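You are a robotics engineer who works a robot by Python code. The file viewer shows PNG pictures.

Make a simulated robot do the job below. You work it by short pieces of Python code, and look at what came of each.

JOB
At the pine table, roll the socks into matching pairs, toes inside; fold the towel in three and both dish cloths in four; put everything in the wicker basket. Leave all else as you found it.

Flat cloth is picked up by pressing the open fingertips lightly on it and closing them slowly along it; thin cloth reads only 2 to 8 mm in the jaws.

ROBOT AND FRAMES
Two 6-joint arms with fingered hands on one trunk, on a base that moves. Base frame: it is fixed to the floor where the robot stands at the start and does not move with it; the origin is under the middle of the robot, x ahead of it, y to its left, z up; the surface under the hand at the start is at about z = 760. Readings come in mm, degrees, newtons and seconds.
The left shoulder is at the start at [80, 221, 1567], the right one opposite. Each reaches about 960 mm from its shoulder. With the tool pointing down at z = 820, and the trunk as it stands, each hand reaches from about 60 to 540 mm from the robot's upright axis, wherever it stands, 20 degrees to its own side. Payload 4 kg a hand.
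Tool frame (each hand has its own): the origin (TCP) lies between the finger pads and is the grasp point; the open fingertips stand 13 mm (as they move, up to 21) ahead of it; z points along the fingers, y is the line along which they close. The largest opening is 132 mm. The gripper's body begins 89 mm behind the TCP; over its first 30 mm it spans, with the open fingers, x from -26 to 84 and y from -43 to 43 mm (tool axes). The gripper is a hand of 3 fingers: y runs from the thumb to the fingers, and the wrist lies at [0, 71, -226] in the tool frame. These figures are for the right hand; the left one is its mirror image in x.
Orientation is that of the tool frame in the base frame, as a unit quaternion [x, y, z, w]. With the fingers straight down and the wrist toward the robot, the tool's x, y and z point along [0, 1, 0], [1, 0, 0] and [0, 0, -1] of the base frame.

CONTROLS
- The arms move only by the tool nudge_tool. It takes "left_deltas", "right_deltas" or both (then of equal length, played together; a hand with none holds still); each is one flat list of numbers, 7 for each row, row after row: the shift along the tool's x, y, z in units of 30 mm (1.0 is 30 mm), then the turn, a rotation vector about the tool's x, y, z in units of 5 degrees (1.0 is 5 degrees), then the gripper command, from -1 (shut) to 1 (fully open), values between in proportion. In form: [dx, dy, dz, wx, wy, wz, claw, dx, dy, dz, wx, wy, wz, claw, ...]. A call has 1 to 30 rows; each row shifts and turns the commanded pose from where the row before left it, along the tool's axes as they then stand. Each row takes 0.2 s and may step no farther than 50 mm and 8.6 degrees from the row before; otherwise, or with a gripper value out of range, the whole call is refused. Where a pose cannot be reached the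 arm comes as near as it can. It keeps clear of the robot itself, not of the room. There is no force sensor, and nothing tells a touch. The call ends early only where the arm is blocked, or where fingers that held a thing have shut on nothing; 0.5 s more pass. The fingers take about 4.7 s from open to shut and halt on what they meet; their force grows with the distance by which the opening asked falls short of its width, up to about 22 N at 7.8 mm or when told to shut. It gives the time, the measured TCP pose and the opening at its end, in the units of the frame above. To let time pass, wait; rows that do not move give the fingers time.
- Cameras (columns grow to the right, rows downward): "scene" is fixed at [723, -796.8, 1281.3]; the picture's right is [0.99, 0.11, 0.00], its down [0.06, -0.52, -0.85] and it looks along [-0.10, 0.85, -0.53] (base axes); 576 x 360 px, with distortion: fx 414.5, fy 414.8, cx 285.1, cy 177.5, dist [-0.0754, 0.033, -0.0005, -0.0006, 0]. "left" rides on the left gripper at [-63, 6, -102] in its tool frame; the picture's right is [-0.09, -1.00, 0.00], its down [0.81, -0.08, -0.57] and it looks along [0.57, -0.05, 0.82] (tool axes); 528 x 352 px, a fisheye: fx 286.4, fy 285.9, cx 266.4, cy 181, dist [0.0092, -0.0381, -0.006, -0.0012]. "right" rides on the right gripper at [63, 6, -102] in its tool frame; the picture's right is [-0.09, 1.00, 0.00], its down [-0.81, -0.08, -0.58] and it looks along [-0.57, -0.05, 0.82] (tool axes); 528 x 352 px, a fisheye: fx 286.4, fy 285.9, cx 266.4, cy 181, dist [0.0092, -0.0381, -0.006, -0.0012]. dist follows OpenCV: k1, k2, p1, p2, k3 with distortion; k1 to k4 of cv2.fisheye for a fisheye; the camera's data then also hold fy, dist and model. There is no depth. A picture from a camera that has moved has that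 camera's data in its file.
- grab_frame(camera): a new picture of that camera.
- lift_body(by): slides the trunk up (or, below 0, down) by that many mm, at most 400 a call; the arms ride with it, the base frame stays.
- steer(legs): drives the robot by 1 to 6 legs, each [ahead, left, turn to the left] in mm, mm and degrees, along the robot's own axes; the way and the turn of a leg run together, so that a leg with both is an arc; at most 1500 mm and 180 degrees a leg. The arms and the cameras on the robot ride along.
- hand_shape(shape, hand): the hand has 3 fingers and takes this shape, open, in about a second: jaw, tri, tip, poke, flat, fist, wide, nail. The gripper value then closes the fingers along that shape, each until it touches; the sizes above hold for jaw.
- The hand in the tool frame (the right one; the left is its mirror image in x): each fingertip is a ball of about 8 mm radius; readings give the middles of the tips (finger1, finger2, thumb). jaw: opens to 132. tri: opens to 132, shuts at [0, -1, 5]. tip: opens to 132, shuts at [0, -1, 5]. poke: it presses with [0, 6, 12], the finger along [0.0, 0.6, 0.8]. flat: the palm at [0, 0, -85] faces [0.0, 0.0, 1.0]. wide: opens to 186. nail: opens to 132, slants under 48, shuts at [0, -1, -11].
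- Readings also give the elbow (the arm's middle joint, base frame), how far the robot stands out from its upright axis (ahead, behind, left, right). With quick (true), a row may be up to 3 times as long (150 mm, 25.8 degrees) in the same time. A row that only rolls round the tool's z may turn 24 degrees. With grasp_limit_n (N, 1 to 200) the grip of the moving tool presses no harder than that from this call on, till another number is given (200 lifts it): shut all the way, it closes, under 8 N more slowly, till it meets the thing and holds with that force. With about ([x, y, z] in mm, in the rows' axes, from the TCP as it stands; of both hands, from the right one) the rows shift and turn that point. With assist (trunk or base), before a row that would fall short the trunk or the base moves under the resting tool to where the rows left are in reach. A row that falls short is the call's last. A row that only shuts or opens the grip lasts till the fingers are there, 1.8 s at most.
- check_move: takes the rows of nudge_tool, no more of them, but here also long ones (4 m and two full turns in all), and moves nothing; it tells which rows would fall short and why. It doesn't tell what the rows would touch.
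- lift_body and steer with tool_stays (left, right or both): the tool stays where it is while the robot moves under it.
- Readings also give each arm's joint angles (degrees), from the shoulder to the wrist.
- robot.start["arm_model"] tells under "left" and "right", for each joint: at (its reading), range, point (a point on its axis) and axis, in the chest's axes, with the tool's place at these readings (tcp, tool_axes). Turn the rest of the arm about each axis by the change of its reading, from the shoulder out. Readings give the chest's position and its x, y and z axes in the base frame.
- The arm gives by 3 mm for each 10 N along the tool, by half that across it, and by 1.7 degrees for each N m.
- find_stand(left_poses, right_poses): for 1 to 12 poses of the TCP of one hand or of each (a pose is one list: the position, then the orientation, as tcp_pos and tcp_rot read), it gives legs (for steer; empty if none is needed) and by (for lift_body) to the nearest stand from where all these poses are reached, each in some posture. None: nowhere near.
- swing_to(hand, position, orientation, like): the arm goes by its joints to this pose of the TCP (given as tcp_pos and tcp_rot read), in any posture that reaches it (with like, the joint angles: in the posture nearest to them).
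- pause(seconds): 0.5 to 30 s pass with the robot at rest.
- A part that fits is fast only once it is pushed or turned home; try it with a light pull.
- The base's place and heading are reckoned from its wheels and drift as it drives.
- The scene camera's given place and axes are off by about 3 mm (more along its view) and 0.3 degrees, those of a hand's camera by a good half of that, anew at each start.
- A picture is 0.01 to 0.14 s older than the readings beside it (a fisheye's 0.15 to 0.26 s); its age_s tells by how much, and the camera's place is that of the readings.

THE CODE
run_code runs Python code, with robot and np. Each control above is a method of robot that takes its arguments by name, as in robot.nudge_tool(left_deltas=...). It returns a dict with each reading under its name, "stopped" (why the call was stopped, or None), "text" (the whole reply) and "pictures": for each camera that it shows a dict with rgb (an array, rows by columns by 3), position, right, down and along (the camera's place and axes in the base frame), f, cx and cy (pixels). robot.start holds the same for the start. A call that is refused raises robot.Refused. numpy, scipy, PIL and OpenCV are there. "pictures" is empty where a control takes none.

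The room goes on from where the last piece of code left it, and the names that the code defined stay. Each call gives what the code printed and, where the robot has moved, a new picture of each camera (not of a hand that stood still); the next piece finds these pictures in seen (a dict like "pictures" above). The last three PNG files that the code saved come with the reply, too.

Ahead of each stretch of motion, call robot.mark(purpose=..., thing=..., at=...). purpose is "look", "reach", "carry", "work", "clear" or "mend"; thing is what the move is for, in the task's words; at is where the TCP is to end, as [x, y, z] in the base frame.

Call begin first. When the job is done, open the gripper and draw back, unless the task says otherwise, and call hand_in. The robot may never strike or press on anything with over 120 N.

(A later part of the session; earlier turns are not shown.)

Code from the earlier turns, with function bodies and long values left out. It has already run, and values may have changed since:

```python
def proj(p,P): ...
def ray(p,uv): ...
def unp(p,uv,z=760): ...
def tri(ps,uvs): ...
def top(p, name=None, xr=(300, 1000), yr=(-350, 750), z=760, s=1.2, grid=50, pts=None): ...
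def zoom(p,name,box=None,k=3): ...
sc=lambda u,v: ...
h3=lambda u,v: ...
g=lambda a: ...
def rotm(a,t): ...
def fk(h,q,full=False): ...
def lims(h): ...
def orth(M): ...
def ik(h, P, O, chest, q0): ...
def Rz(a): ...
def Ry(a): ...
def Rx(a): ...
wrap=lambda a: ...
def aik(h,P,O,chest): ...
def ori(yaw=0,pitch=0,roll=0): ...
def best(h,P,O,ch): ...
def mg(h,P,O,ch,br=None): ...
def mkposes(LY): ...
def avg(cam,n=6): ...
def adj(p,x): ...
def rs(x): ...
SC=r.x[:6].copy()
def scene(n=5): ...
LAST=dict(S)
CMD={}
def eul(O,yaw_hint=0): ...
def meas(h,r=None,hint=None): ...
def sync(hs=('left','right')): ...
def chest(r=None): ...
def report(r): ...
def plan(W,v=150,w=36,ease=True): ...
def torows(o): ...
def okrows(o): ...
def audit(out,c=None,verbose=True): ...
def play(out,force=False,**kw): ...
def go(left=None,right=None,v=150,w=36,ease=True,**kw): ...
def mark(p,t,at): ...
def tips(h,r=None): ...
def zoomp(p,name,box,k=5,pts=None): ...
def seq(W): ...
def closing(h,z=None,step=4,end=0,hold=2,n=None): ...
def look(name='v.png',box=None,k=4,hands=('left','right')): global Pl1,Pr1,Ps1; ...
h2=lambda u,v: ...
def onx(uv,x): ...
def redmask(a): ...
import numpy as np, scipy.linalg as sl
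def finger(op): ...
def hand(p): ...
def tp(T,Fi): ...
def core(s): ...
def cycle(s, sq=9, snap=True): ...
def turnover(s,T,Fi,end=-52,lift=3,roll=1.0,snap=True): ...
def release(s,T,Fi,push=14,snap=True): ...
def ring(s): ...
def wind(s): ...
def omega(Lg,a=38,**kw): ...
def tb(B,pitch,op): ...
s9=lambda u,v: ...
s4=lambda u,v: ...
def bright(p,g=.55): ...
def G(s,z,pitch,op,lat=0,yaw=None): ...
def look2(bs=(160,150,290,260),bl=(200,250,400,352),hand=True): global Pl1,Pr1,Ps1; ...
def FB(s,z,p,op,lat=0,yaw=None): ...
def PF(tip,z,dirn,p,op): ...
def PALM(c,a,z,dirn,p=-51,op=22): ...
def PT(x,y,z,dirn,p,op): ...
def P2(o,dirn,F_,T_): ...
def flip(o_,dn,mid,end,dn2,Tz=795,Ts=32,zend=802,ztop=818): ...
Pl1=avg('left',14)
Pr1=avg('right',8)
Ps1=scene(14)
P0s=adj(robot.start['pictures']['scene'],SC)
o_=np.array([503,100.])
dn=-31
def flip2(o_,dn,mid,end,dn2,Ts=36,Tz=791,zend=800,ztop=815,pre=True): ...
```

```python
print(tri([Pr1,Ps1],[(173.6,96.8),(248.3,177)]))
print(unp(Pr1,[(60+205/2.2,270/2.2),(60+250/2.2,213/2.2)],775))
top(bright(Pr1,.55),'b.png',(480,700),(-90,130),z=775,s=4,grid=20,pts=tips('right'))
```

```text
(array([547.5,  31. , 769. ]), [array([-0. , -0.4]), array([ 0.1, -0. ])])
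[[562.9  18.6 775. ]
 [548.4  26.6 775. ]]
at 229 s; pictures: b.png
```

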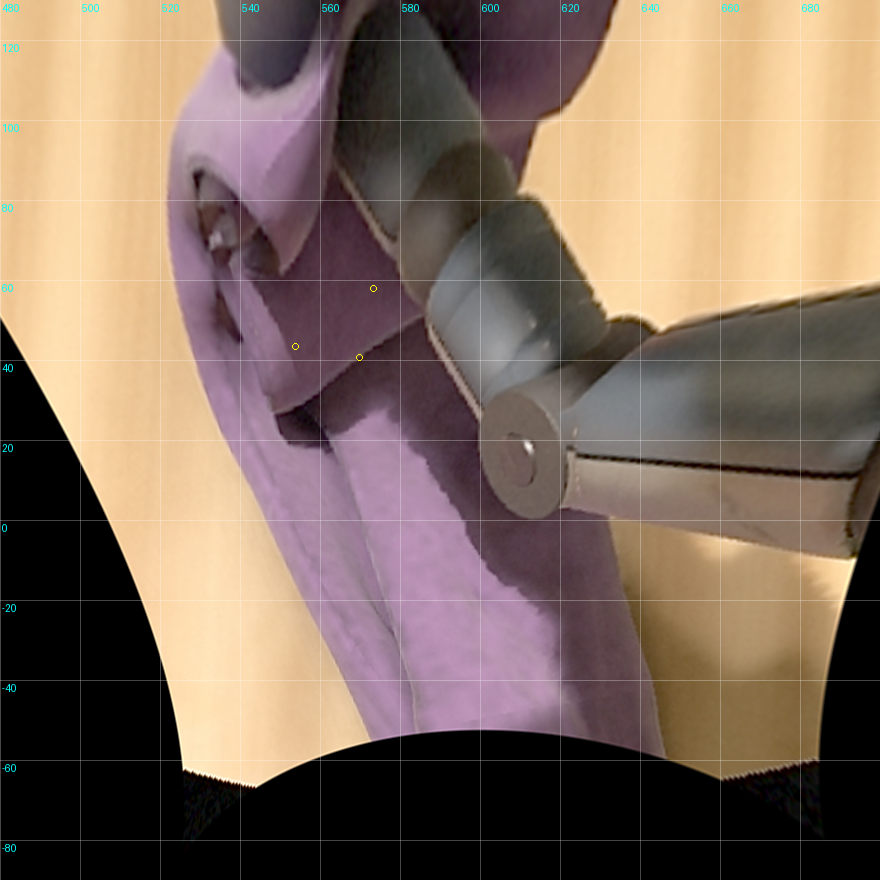

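```python
go(right=[PT(578,27,824,-61,54,0),PT(584,14,813,-65,54,0),PT(582,18,802,-65,54,0)],v=50,w=40)
look2((210,135,310,215),(230,265,380,352))
top(bright(Pr1,.55),'b.png',(480,700),(-90,130),z=780,s=4,grid=20,pts=tips('right'))
print(tips('right').round(1))
```

```text
right rows 6 min margin 19.6 at 0 max joint step 1.4 end q [  -6.    9.   77.   13.  -91. -110.]
t 231.1 stopped: None
left [530.9 398.6 880.  165.7   0.3  -0.2] err [ 0.9 -1.4  0.  -0.3  0.3 -0.2] open 95.7 tips [[-11.9, 54.9, 5.3], [11.9, 55.1, 5.3], [-0.4, -57.0, 4.2]] q [27, -14, 0, 121, 26, -76, 140]
right [580.9  18.8 801.2 115.3  54.2  -0.5] err [-1.1  0.8 -0.8  0.3  0.2 -0.5] open 4.4 tips [[12.0, 8.9, 4.8], [-11.8, 9.3, 4.4], [0.2, -6.2, 1.0]] q [-6, 8, 0, 78, 14, -91, -109]
[[566.2  22.  805.5]
 [587.8  31.9 806.2]
 [581.9  16.2 795.6]]
at 231 s; pictures: scene, right, a.png, c.png, b.png
```

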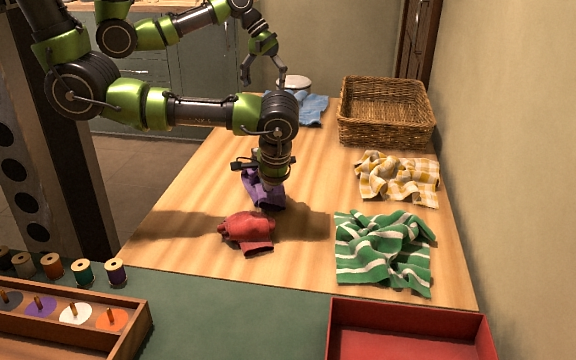

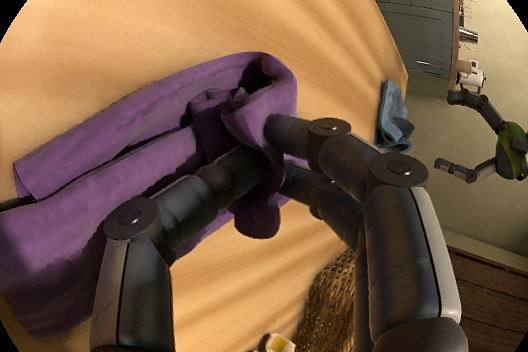

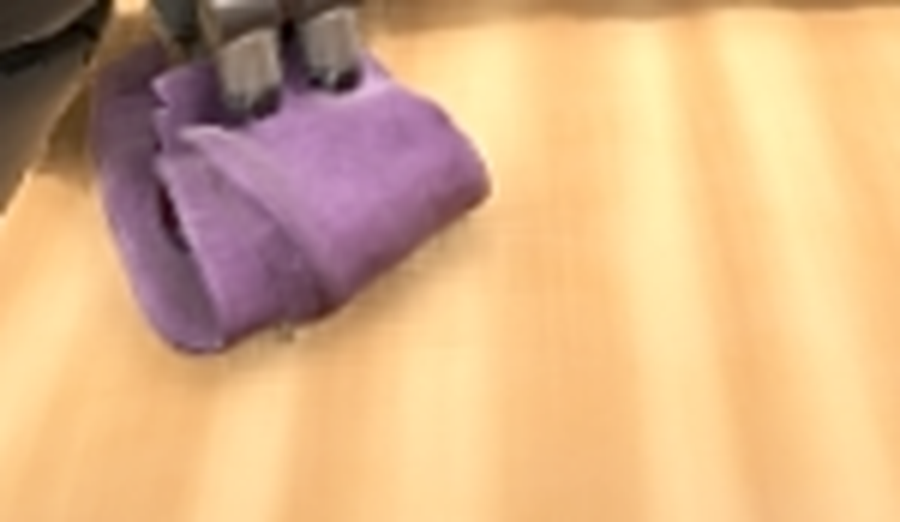

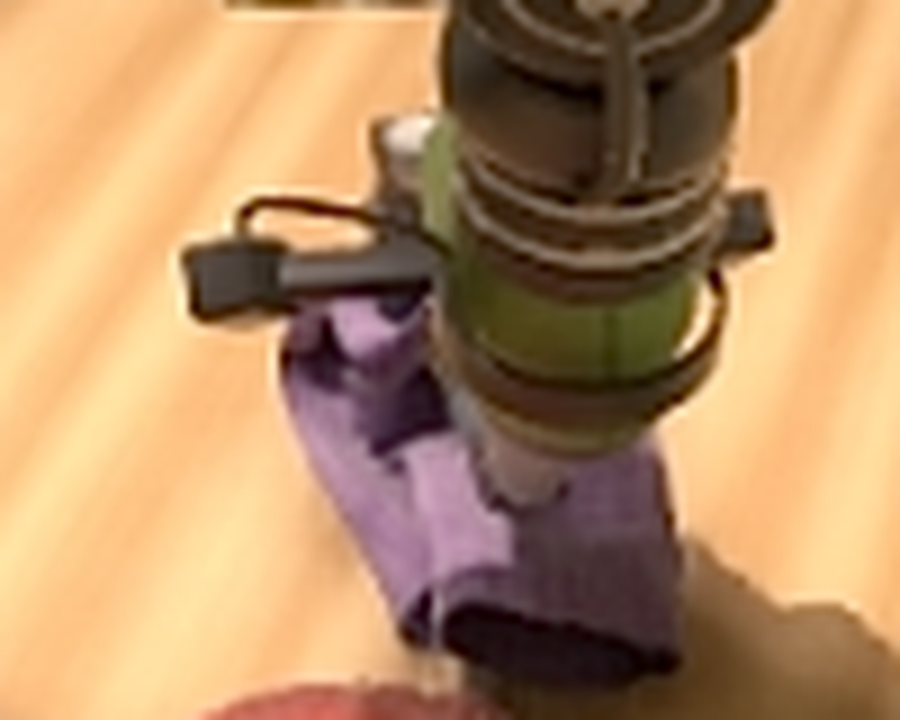

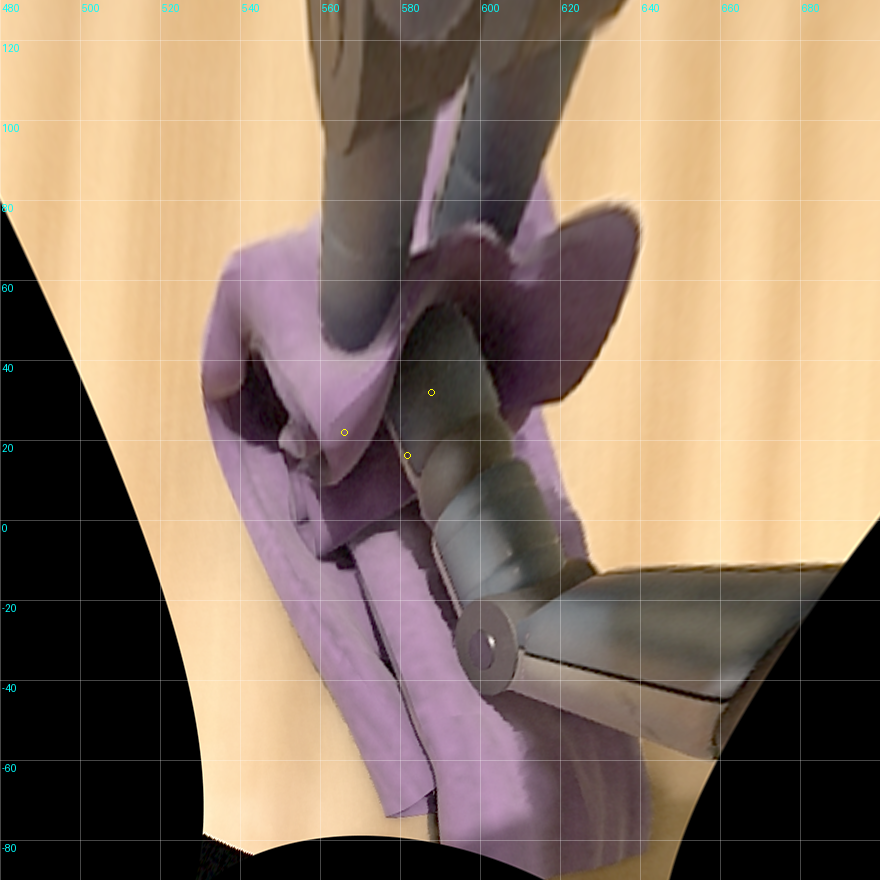

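```python
mark('mend','roll the purple socks',(578,27,812))
go(right=[PT(575,34,822,-62,62,0),PT(570,44,823,-60,67,0),PT(573,38,813,-62,67,0),PT(579,26,810,-64,66,0)],v=50,w=40)
look2((210,135,310,215),(230,265,380,352))
print(tips('right').round(1))
```

```text
right rows 8 min margin 21.3 at 4 max joint step 3.6 end q [  -3.   12.   68.   24.  -91. -115.]
t 233.3 stopped: None
left [530.9 398.5 880.  165.7   0.3  -0.2] err [ 0.9 -1.5  0.  -0.3  0.3 -0.2] open 95.7 tips [[-11.9, 54.9, 5.3], [11.9, 55.1, 5.3], [-0.4, -57.0, 4.2]] q [27, -14, 0, 121, 26, -76, 140]
right [577.8  26.6 809.5 115.9  65.9   0. ] err [-1.2  0.6 -0.5 -0.1 -0.1  0. ] open 4.4 tips [[12.0, 8.9, 4.8], [-11.8, 9.3, 4.4], [0.2, -6.2, 1.0]] q [-3, 12, 0, 70, 24, -92, -115]
[[563.5  28.6 815.7]
 [585.   38.8 816.2]
 [578.3  25.1 803.4]]
at 234 s; pictures: scene, right, a.png, b.png, c.png
```

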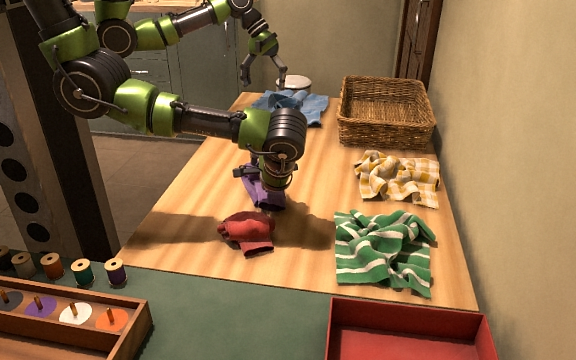

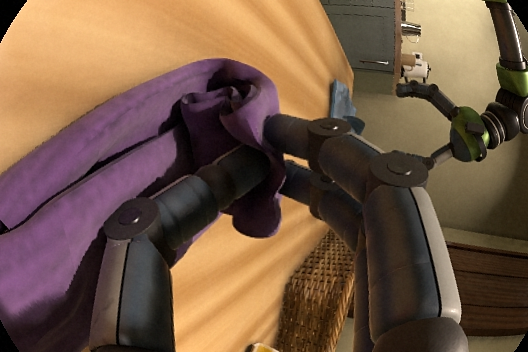

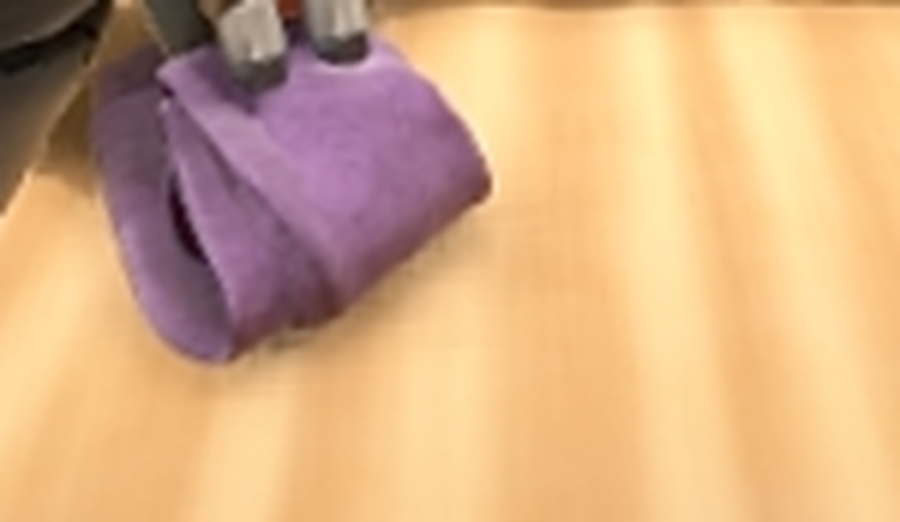

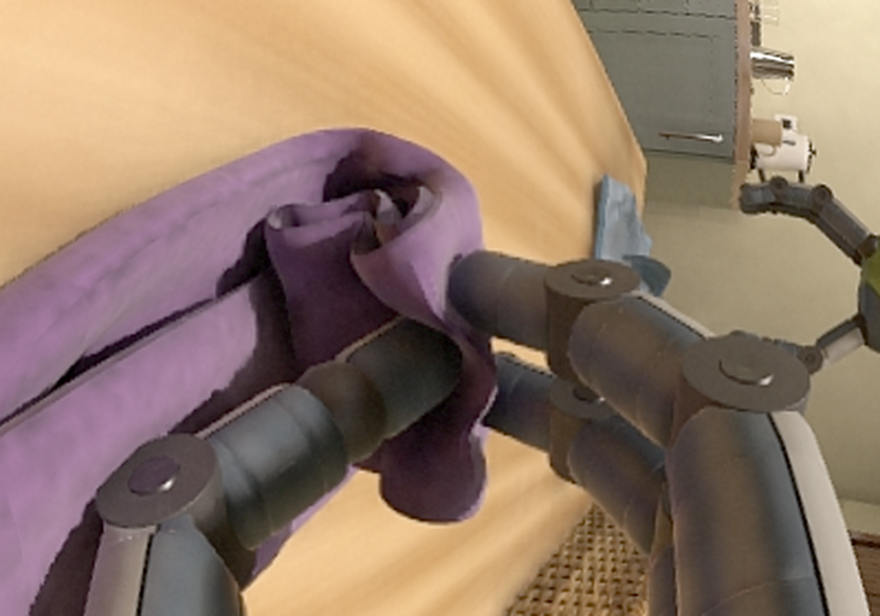

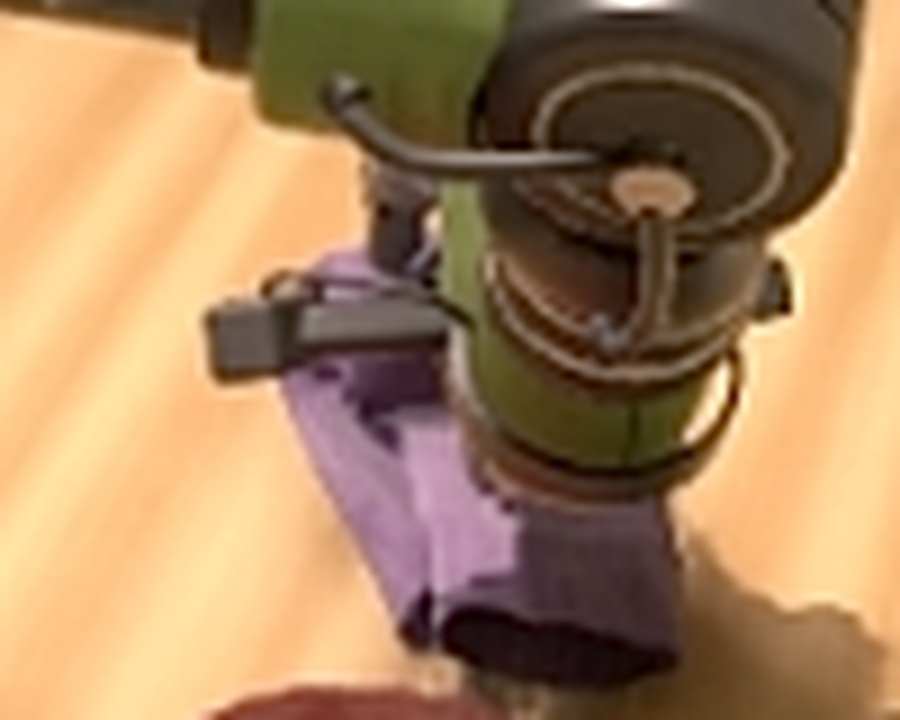

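```python
dn=-64
go(right=[PF((575,32),814,dn,62,6),PF((574,35),812,dn,56,13),PF((572,39),806,dn,46,13)],v=40,w=30)
look2((210,135,310,215),(230,265,380,352))
print(tips('right').round(1))
```

```text
right rows 6 min margin 23.7 at 0 max joint step 4.6 end q [ -11.    7.   82.    6.  -90. -105.]
t 235.3 stopped: None
left [530.9 398.7 880.  165.7   0.3  -0.2] err [ 0.9 -1.3  0.  -0.3  0.3 -0.2] open 95.7 tips [[-11.9, 54.9, 5.3], [11.9, 55.1, 5.3], [-0.4, -57.0, 4.2]] q [27, -14, 0, 121, 26, -76, 140]
right [576.8  27.1 798.7 115.8  46.3   0.1] err [-1.1  0.3 -0.2 -0.2  0.3  0.1] open 13.5 tips [[12.0, 15.4, 4.5], [-12.2, 14.8, 4.7], [0.4, -16.1, 4.5]] q [-11, 7, 0, 82, 6, -91, -105]
[[559.9  34.3 806.7]
 [581.8  44.7 806.1]
 [579.9  19.8 784. ]]
at 235 s; pictures: scene, right, a.png, b.png, c.png
```

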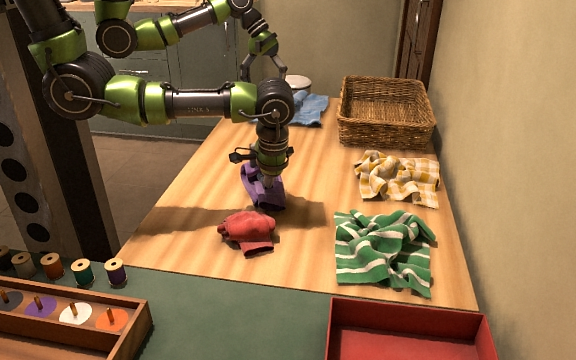

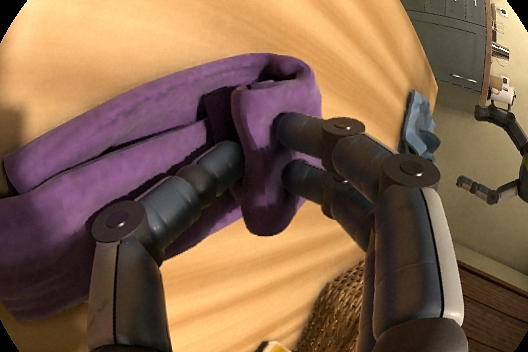

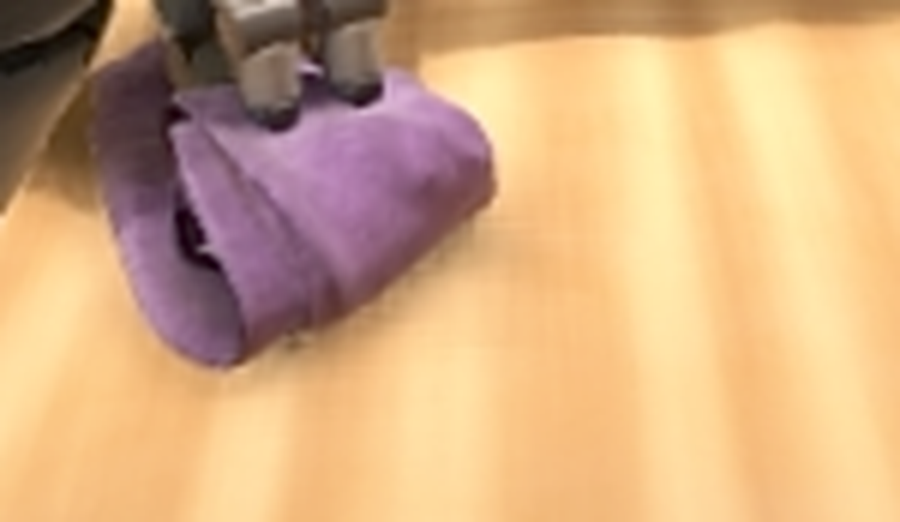

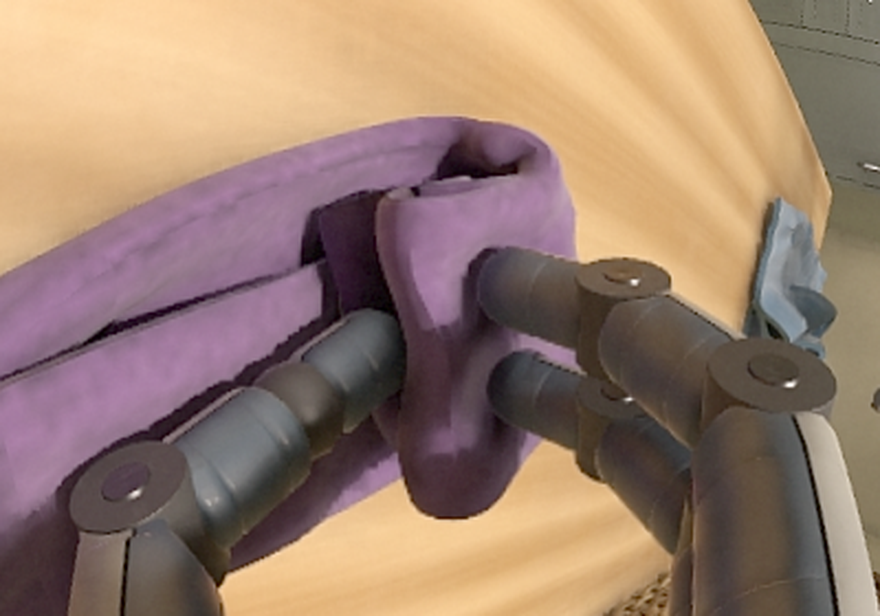

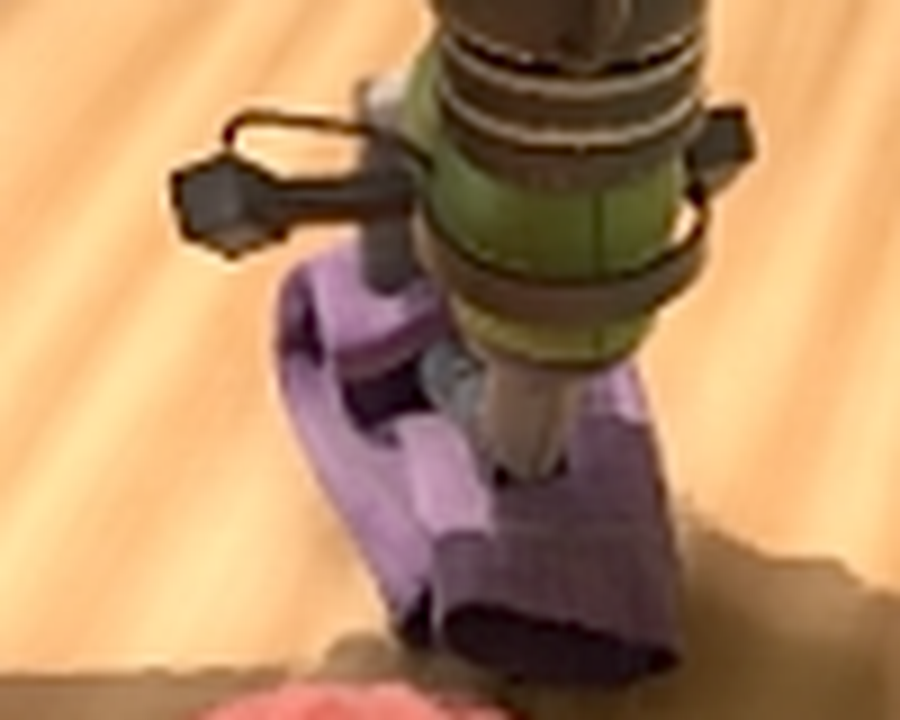

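```python
go(right=[PF((572,39),808,dn,50,2)],grasp_limit_n=6)
go(right=[PT(571,42,822,-61,66,0),PT(569,46,818,-60,74,0),PT(573,38,809,-62,70,0),PT(579,26,803,-64,66,0)],v=50,w=40)
look2((210,135,310,215),(230,265,380,352))
print(tips('right').round(1))
```

```text
right rows 4 min margin 24.0 at 4 max joint step 1.3 end q [  -9.    8.   80.    9.  -91. -107.]
t 236.7 stopped: None
left [530.9 398.6 880.  165.7   0.3  -0.2] err [ 0.9 -1.4  0.  -0.3  0.3 -0.2] open 95.7 tips [[-11.9, 54.9, 5.3], [11.9, 55.1, 5.3], [-0.4, -57.0, 4.2]] q [27, -14, 0, 121, 26, -76, 140]
right [574.9  31.1 803.7 116.   49.9   0. ] err [-1.2  0.6 -0.5 -0.  -0.1  0. ] open 8.6 tips [[11.8, 10.5, 3.7], [-12.0, 10.9, 3.9], [-0.3, -8.8, 2.0]] q [-10, 7, 0, 82, 10, -91, -106]
right rows 7 min margin 21.7 at 2 max joint step 7.5 end q [  -3.   13.   67.   24.  -90. -116.]
t 238.7 stopped: None
left [531.  398.5 880.  165.7   0.3  -0.2] err [ 1.  -1.5  0.  -0.3  0.3 -0.2] open 95.7 tips [[-11.9, 54.9, 5.3], [11.9, 55.1, 5.3], [-0.4, -57.0, 4.2]] q [27, -14, 0, 121, 26, -76, 140]
right [578.2  26.1 802.1 116.5  66.2  -0.4] err [-0.8  0.1 -0.9  0.5  0.2 -0.4] open 8.3 tips [[12.3, 8.6, 4.2], [-11.3, 10.0, 4.2], [-0.3, -7.6, 2.2]] q [-2, 12, 0, 68, 24, -90, -116]
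[[563.9  27.3 808.2]
 [584.9  38.1 809.6]
 [579.   25.3 794.3]]
at 239 s; pictures: scene, right, a.png, b.png, c.png
```

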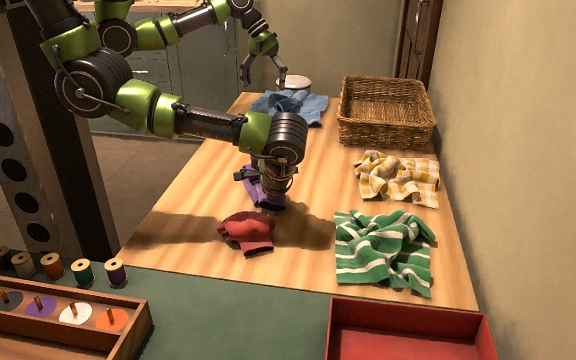

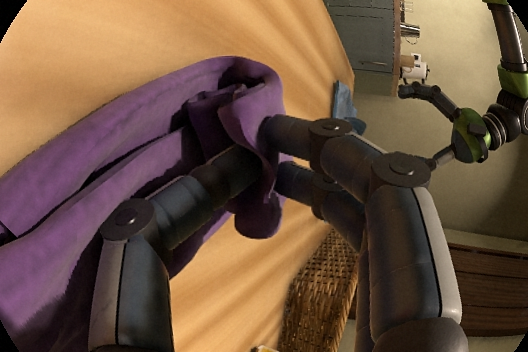

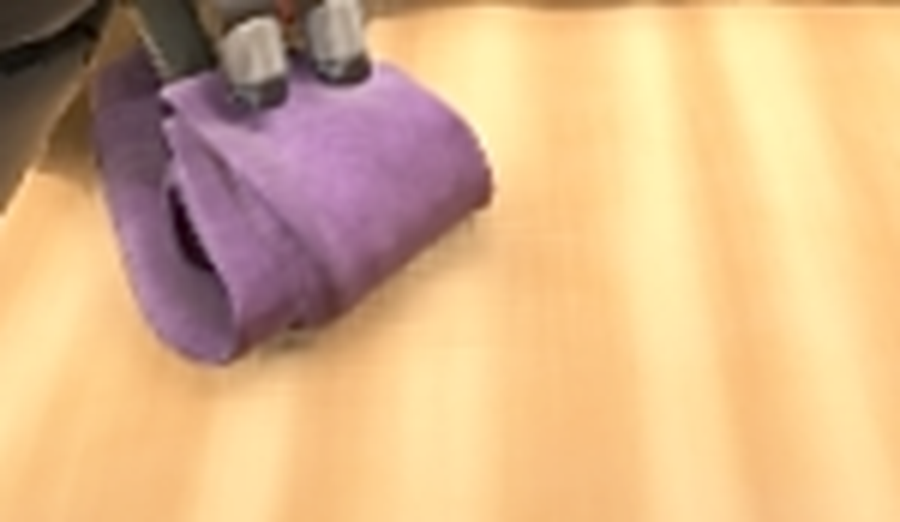

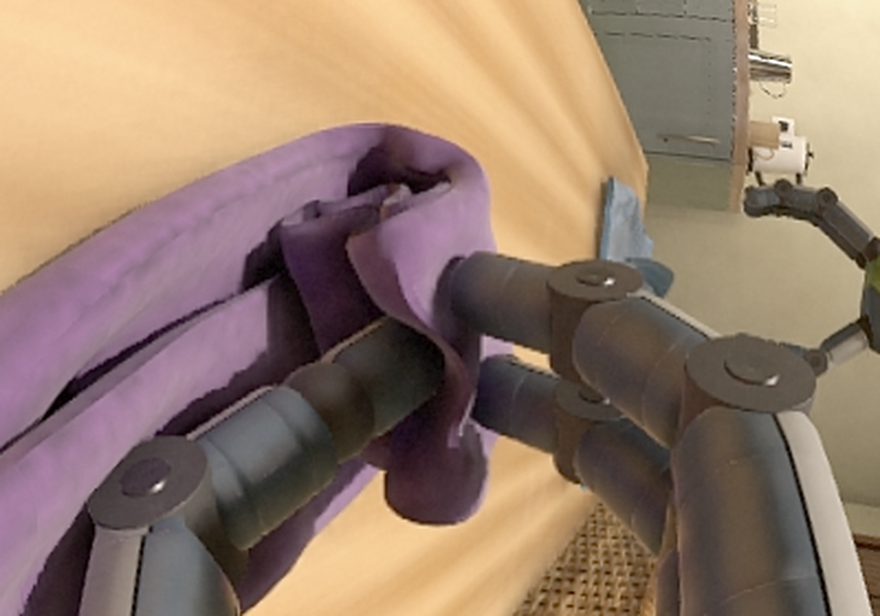

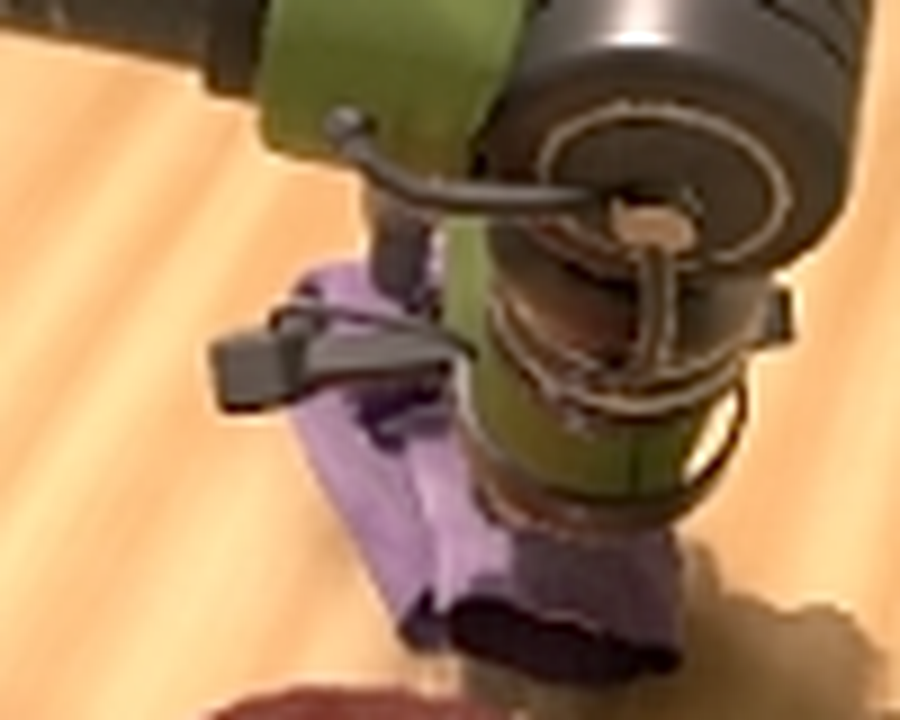

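```python
d=np.array([np.cos(np.radians(-64)),np.sin(np.radians(-64))]);n=np.array([-d[1],d[0]])
T=np.array(LAST['right_tcp_pos'])
for uv in [(283,226),(320,350),(345,237),(385,190),(440,178),(350,185),(365,465)]:
    for z in (772,778,784,795,805):
        q=unp(Pr1,[(60+uv[0]/2.2,uv[1]/2.2)],z)[0]
        print(uv,z,'s',round((q[:2]-T[:2])@d,1),'lat',round((q[:2]-T[:2])@n,1),end=' | ')
    print()
Pr1=avg('right',10)
a=zoomp(bright(Pr1,.5),'a.png',(140,40,320,260),5);a.rotate(90,expand=True).save('a.png')
```

```text
(283, 226) 772 s 5.5 lat -28.5 | (283, 226) 778 s 12.2 lat -31.2 | (283, 226) 784 s 19.0 lat -34.0 | (283, 226) 795 s 31.4 lat -39.0 | (283, 226) 805 s 42.6 lat -43.6 | 
(320, 350) 772 s 2.8 lat 0.2 | (320, 350) 778 s 9.8 lat -4.9 | (320, 350) 784 s 16.7 lat -9.8 | (320, 350) 795 s 29.4 lat -19.0 | (320, 350) 805 s 41.1 lat -27.4 | 
(345, 237) 772 s -13.3 lat -18.8 | (345, 237) 778 s -5.0 lat -22.3 | (345, 237) 784 s 3.2 lat -25.8 | (345, 237) 795 s 18.3 lat -32.3 | (345, 237) 805 s 32.0 lat -38.1 | 
(385, 190) 772 s -32.0 lat -23.4 | (385, 190) 778 s -22.3 lat -26.5 | (385, 190) 784 s -12.6 lat -29.7 | (385, 190) 795 s 5.3 lat -35.5 | (385, 190) 805 s 21.4 lat -40.7 | 
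(440, 178) 772 s -61.1 lat -17.9 | (440, 178) 778 s -49.1 lat -21.5 | (440, 178) 784 s -37.1 lat -25.1 | (440, 178) 795 s -15.1 lat -31.6 | (440, 178) 805 s 4.9 lat -37.6 | 
(350, 185) 772 s -18.2 lat -28.9 | (350, 185) 778 s -9.6 lat -31.7 | (350, 185) 784 s -1.0 lat -34.4 | (350, 185) 795 s 14.8 lat -39.4 | (350, 185) 805 s 29.2 lat -43.9 | 
(365, 465) 772 s -3.5 lat 37.2 | (365, 465) 778 s 4.0 lat 29.3 | (365, 465) 784 s 11.4 lat 21.4 | (365, 465) 795 s 25.1 lat 6.8 | (365, 465) 805 s 37.6 lat -6.4 |
at 239 s; pictures: a.png
```

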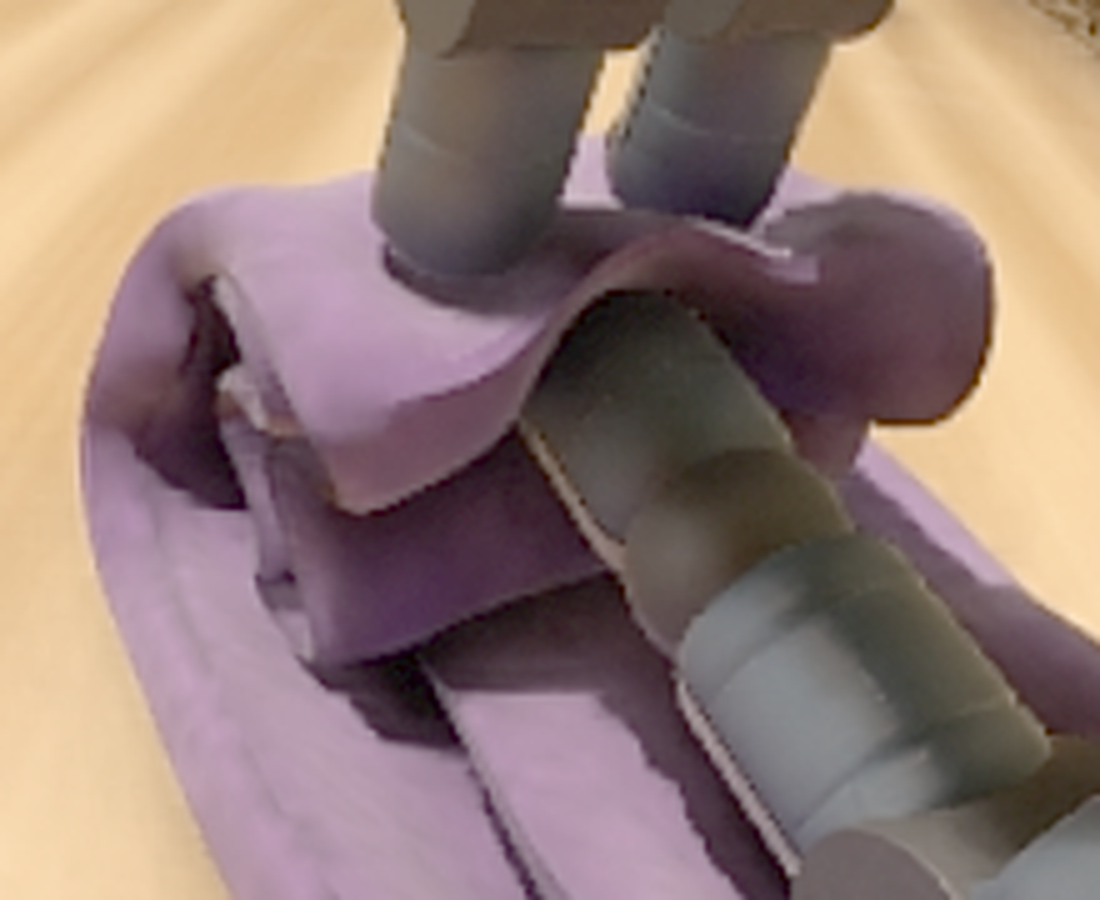

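```python
mark('work','roll the purple socks',(565,53,797))
go(right=[PT(572,40,804,-61,58,0),PT(565,53,798,-57,48,0)],v=50,w=40)
look2((210,135,310,215),(230,265,380,352))
top(bright(Pl1,.8),'c.png',(480,700),(-90,130),z=780,s=4,grid=20,pts=tips('right'))
print(tips('right').round(1))
```

```text
right rows 5 min margin 24.2 at 3 max joint step 4.6 end q [ -14.    9.   79.    7.  -90. -109.]
t 240.1 stopped: None
left [531.  398.7 879.9 165.7   0.3  -0.2] err [ 1.  -1.3 -0.1 -0.3  0.3 -0.2] open 95.7 tips [[-11.9, 54.9, 5.3], [11.9, 55.1, 5.3], [-0.4, -57.0, 4.2]] q [27, -14, 0, 121, 26, -76, 140]
right [564.1  53.3 798.1 123.2  47.9  -0.3] err [-0.9  0.3  0.1  0.2 -0.1 -0.3] open 8.3 tips [[12.3, 8.6, 4.2], [-11.3, 10.0, 4.2], [0.6, -9.2, 2.6]] q [-14, 8, 0, 80, 8, -91, -109]
[[548.9  54.  801.6]
 [568.2  67.7 802.7]
 [565.9  49.4 789.5]]
at 240 s; pictures: scene, right, a.png, b.png, c.png
```

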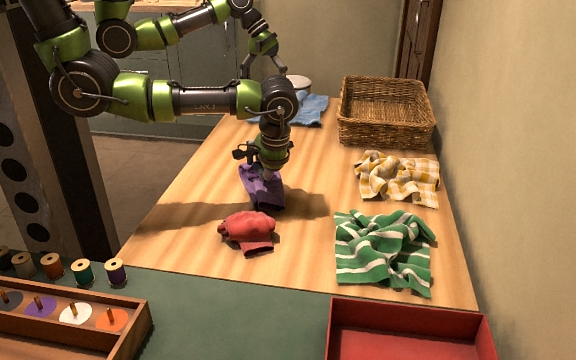

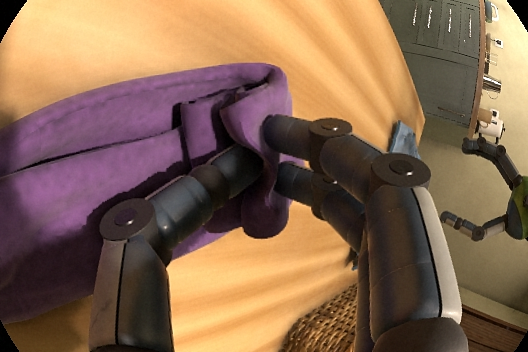

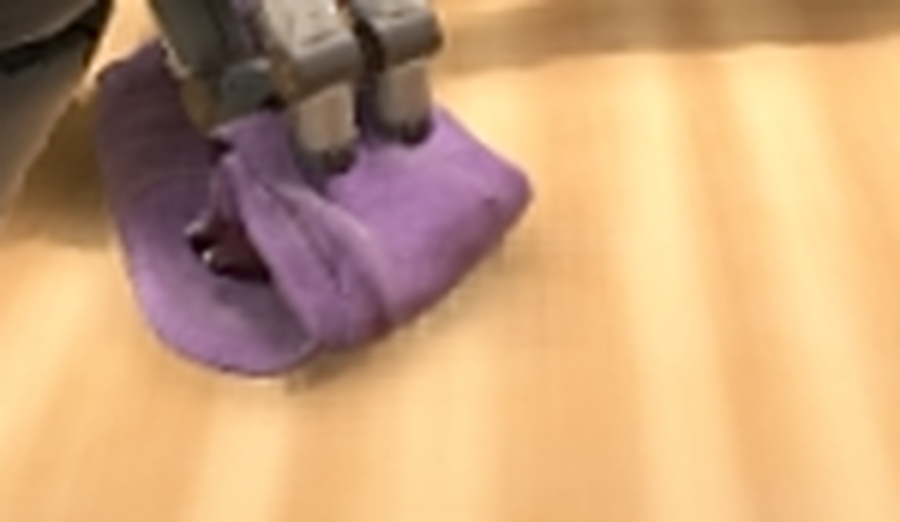

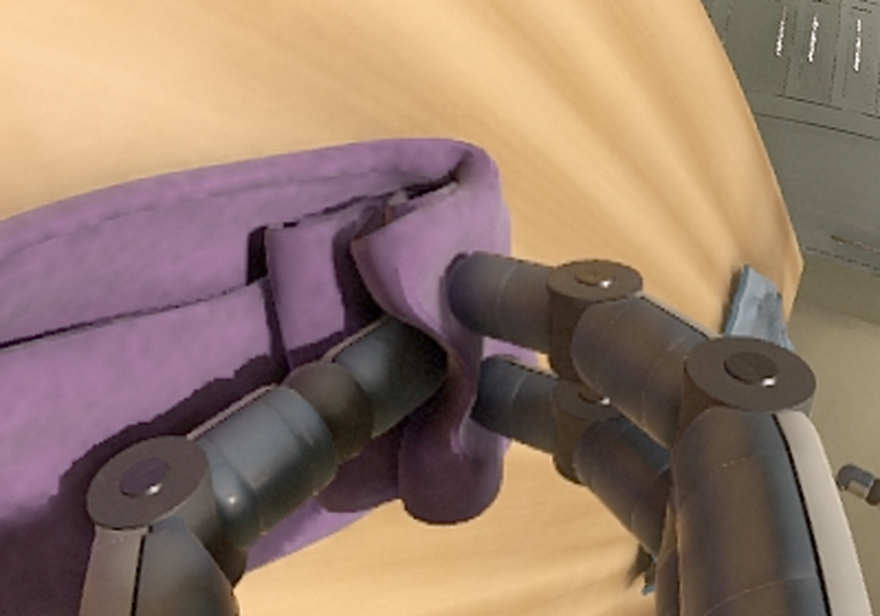

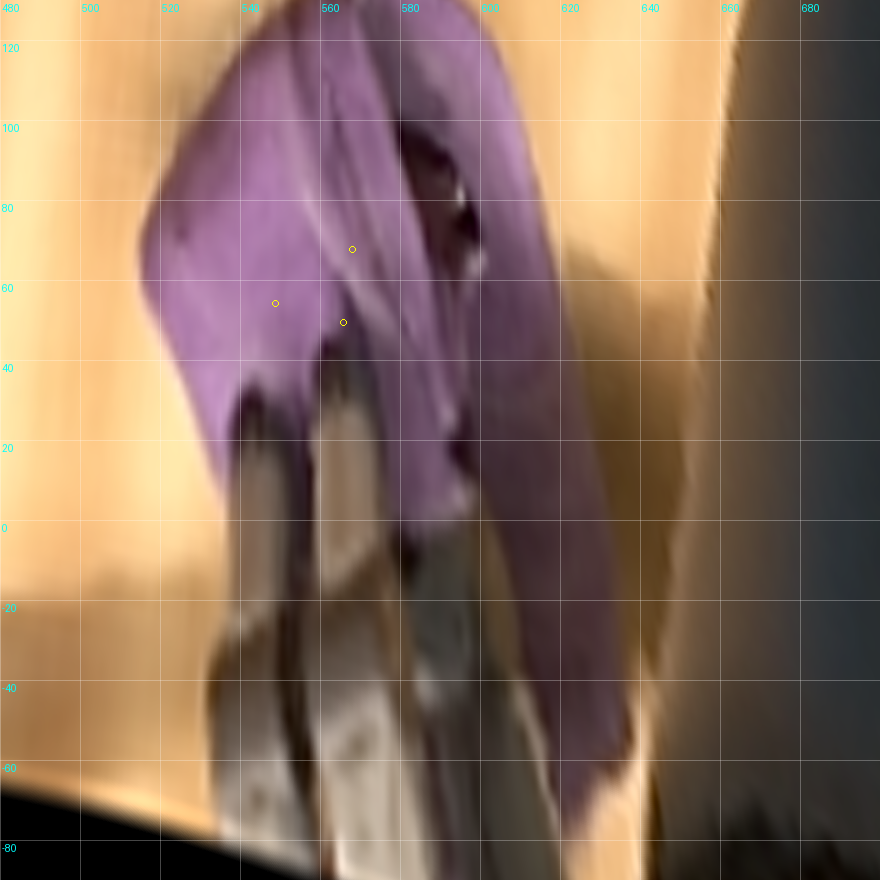

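```python
top(bright(Pr1,.55),'b.png',(480,700),(-90,150),z=778,s=4,grid=20,pts=tips('right'))
top(bright(Ps1,.7),'c.png',(480,700),(-110,150),z=772,s=3.6,grid=20,pts=tips('right'))
print(tri([Pr1,Pl1],[(60+490/2.2,160/2.2),(380-532/6,352-185/6)]))
```

```text
(array([517.8,  66.5, 781.3]), [array([ 2.4, -4.9]), array([ 1.7, -0.6])])
at 240 s; pictures: b.png, c.png
```

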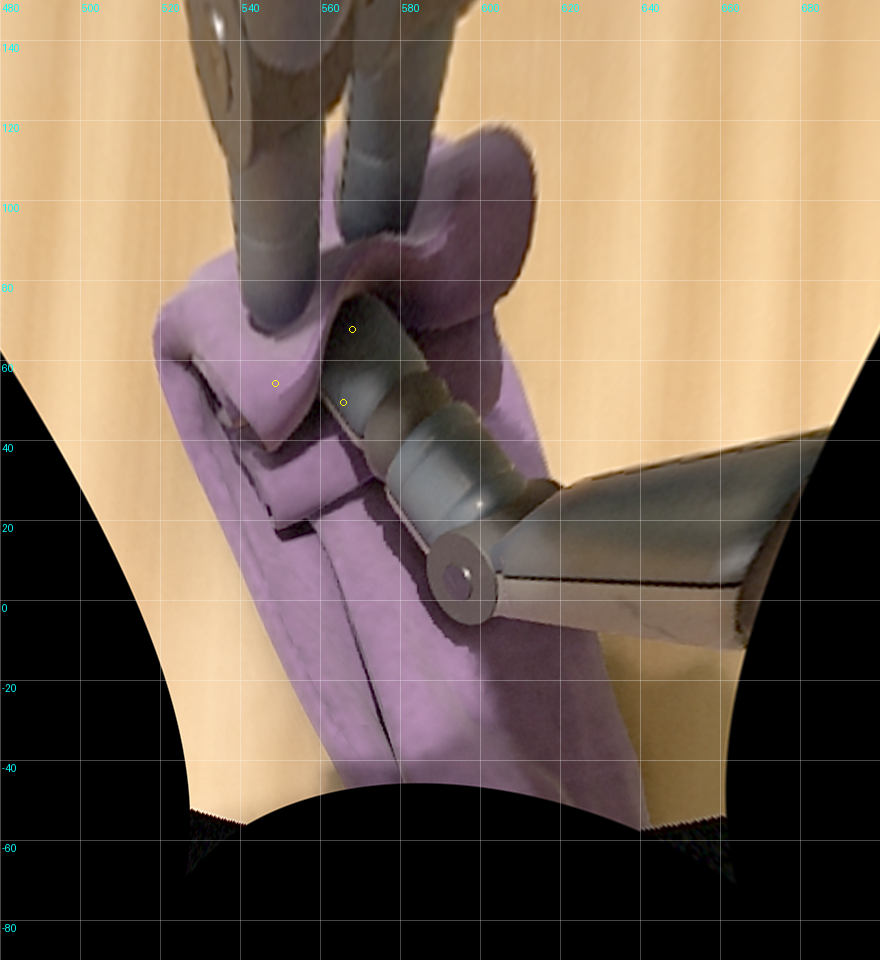

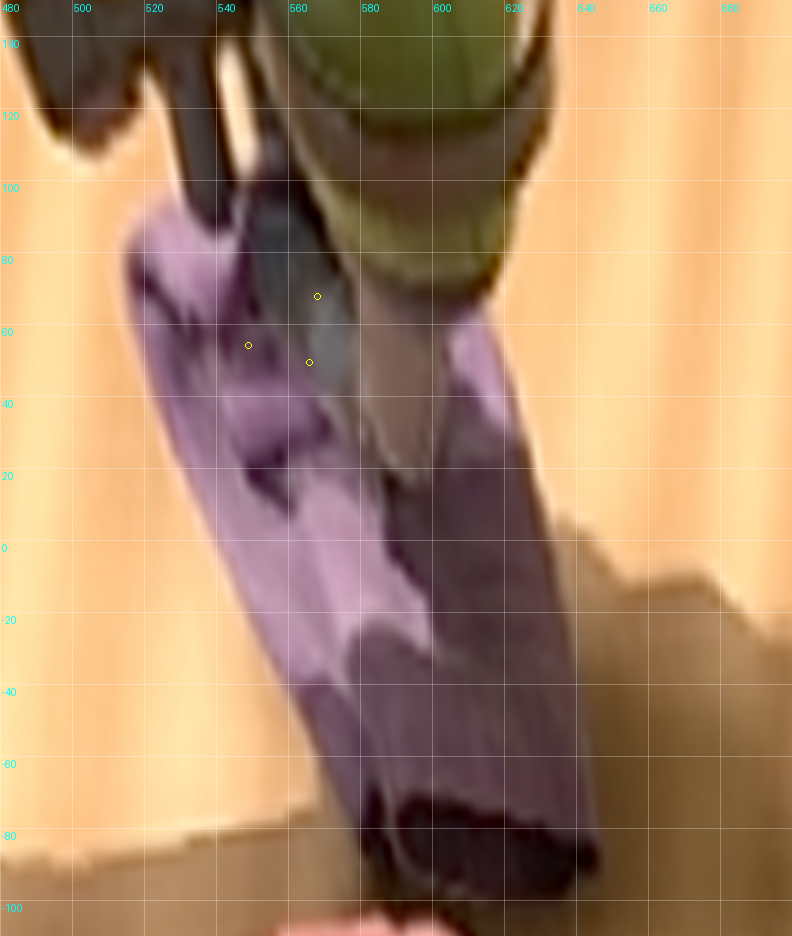

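```python
dn=-33
F=(525,85)
go(right=[PT(548,68,801,-45,46,0),PT(531,81,800,dn,42,0),PF(F,796,dn,24,2),PF(F,792,dn,4,4),PF(F,791,dn,-10,14),PF(F,791,dn,-20,26)],v=60,w=40)
look2((200,135,300,215),(230,265,380,352))
print(tips('right').round(1))
```

```text
right rows 15 min margin 23.9 at 3 max joint step 7.8 end q [-55.  -1.  89. -60. -87. -89.]
t 243.5 stopped: None
left [531.1 399.  879.8 165.7   0.3  -0.2] err [ 1.1 -1.  -0.2 -0.3  0.3 -0.2] open 95.7 tips [[-11.9, 54.9, 5.3], [11.9, 55.1, 5.3], [-0.4, -57.0, 4.2]] q [27, -14, 0, 121, 26, -76, 140]
right [539.9  75.9 802.6 147.  -19.7  -0.1] err [-0.3  0.8 -0.1 -0.   0.3 -0.1] open 25.5 tips [[11.4, 21.7, 4.6], [-11.1, 20.6, 4.8], [0.6, -21.9, 4.4]] q [-56, -1, 0, 89, -60, -88, -89]
[[517.9  76.6 790.9]
 [531.   94.9 791.2]
 [558.1  63.4 805.8]]
at 243 s; pictures: scene, right, a.png, b.png, c.png
```

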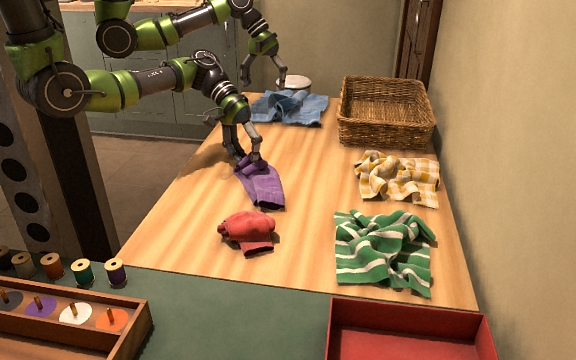

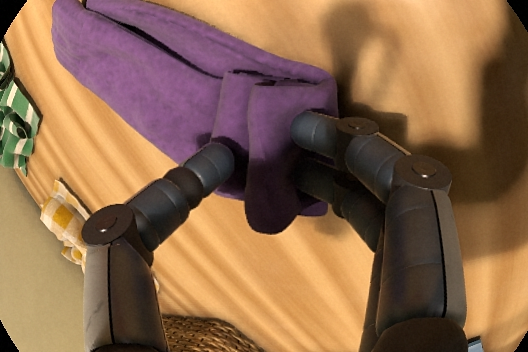

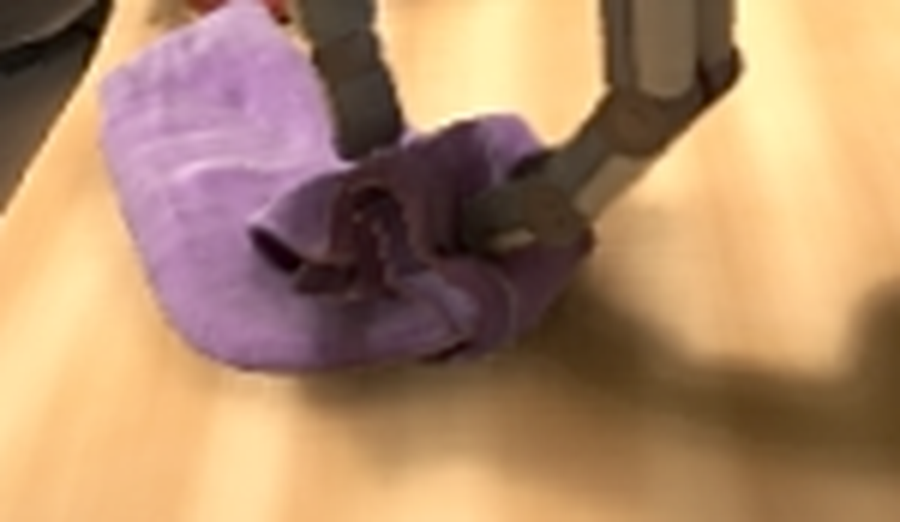

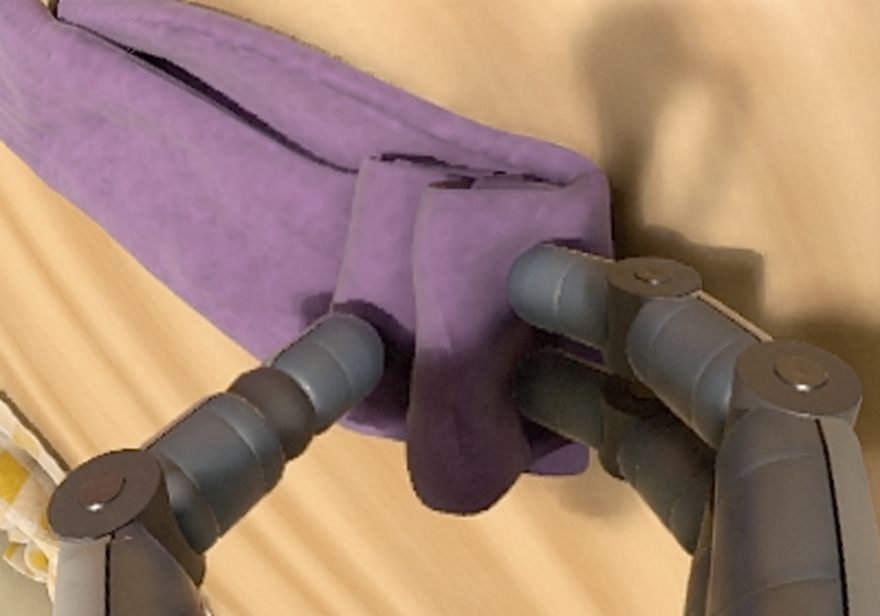

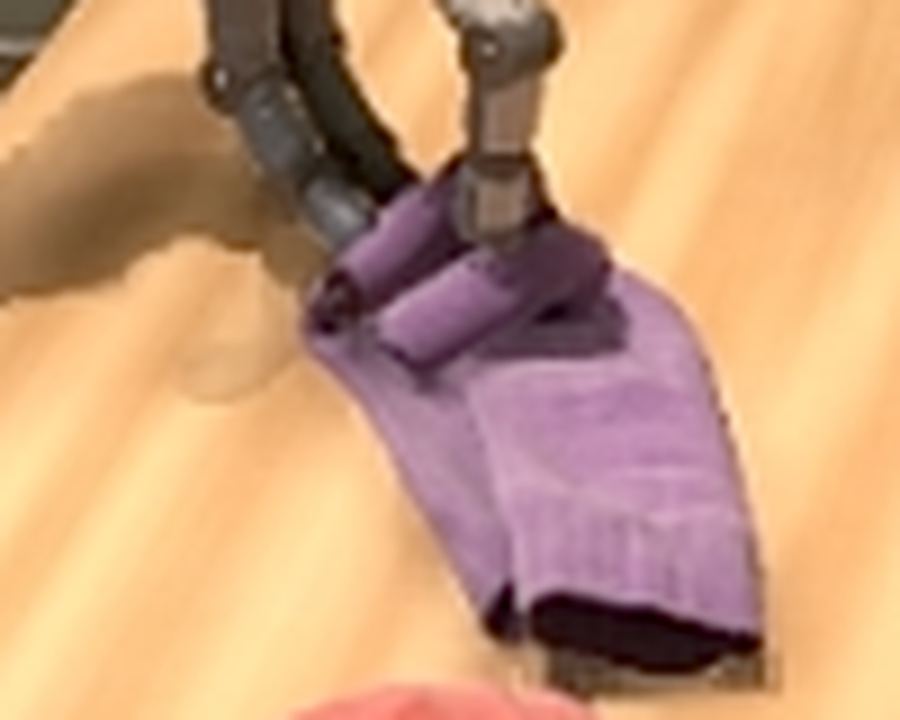

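```python
top(bright(Pr1,.55),'b.png',(480,700),(-90,150),z=785,s=4,grid=20,pts=tips('right'))
Pl1=avg('left',12)
a=zoomp(bright(Pl1,.55),'a.png',(270,280,350,335),12);a.rotate(180).save('a.png')
print(tri([Pr1,Ps1],[(60+365/2.2,158/2.2),(200+415/9,135+362/9)]))
print(tri([Pr1,Pl1],[(60+335/2.2,420/2.2),(380-255/6,352-232/6)]))
print(tri([Pr1,Pl1],[(60+455/2.2,512/2.2),(380-372/6,352-190/6)]))
```

```text
(array([543.2,  33. , 773.4]), [array([ 1.6, -3. ]), array([ 0.6, -0.4])])
(array([585.8,  80.5, 788.2]), [array([ 5.8, -2.7]), array([1.9, 1.5])])
(array([555.9, 105.3, 807.3]), [array([ 6.3, -2.7]), array([2. , 1.2])])
at 243 s; pictures: b.png, a.png
```

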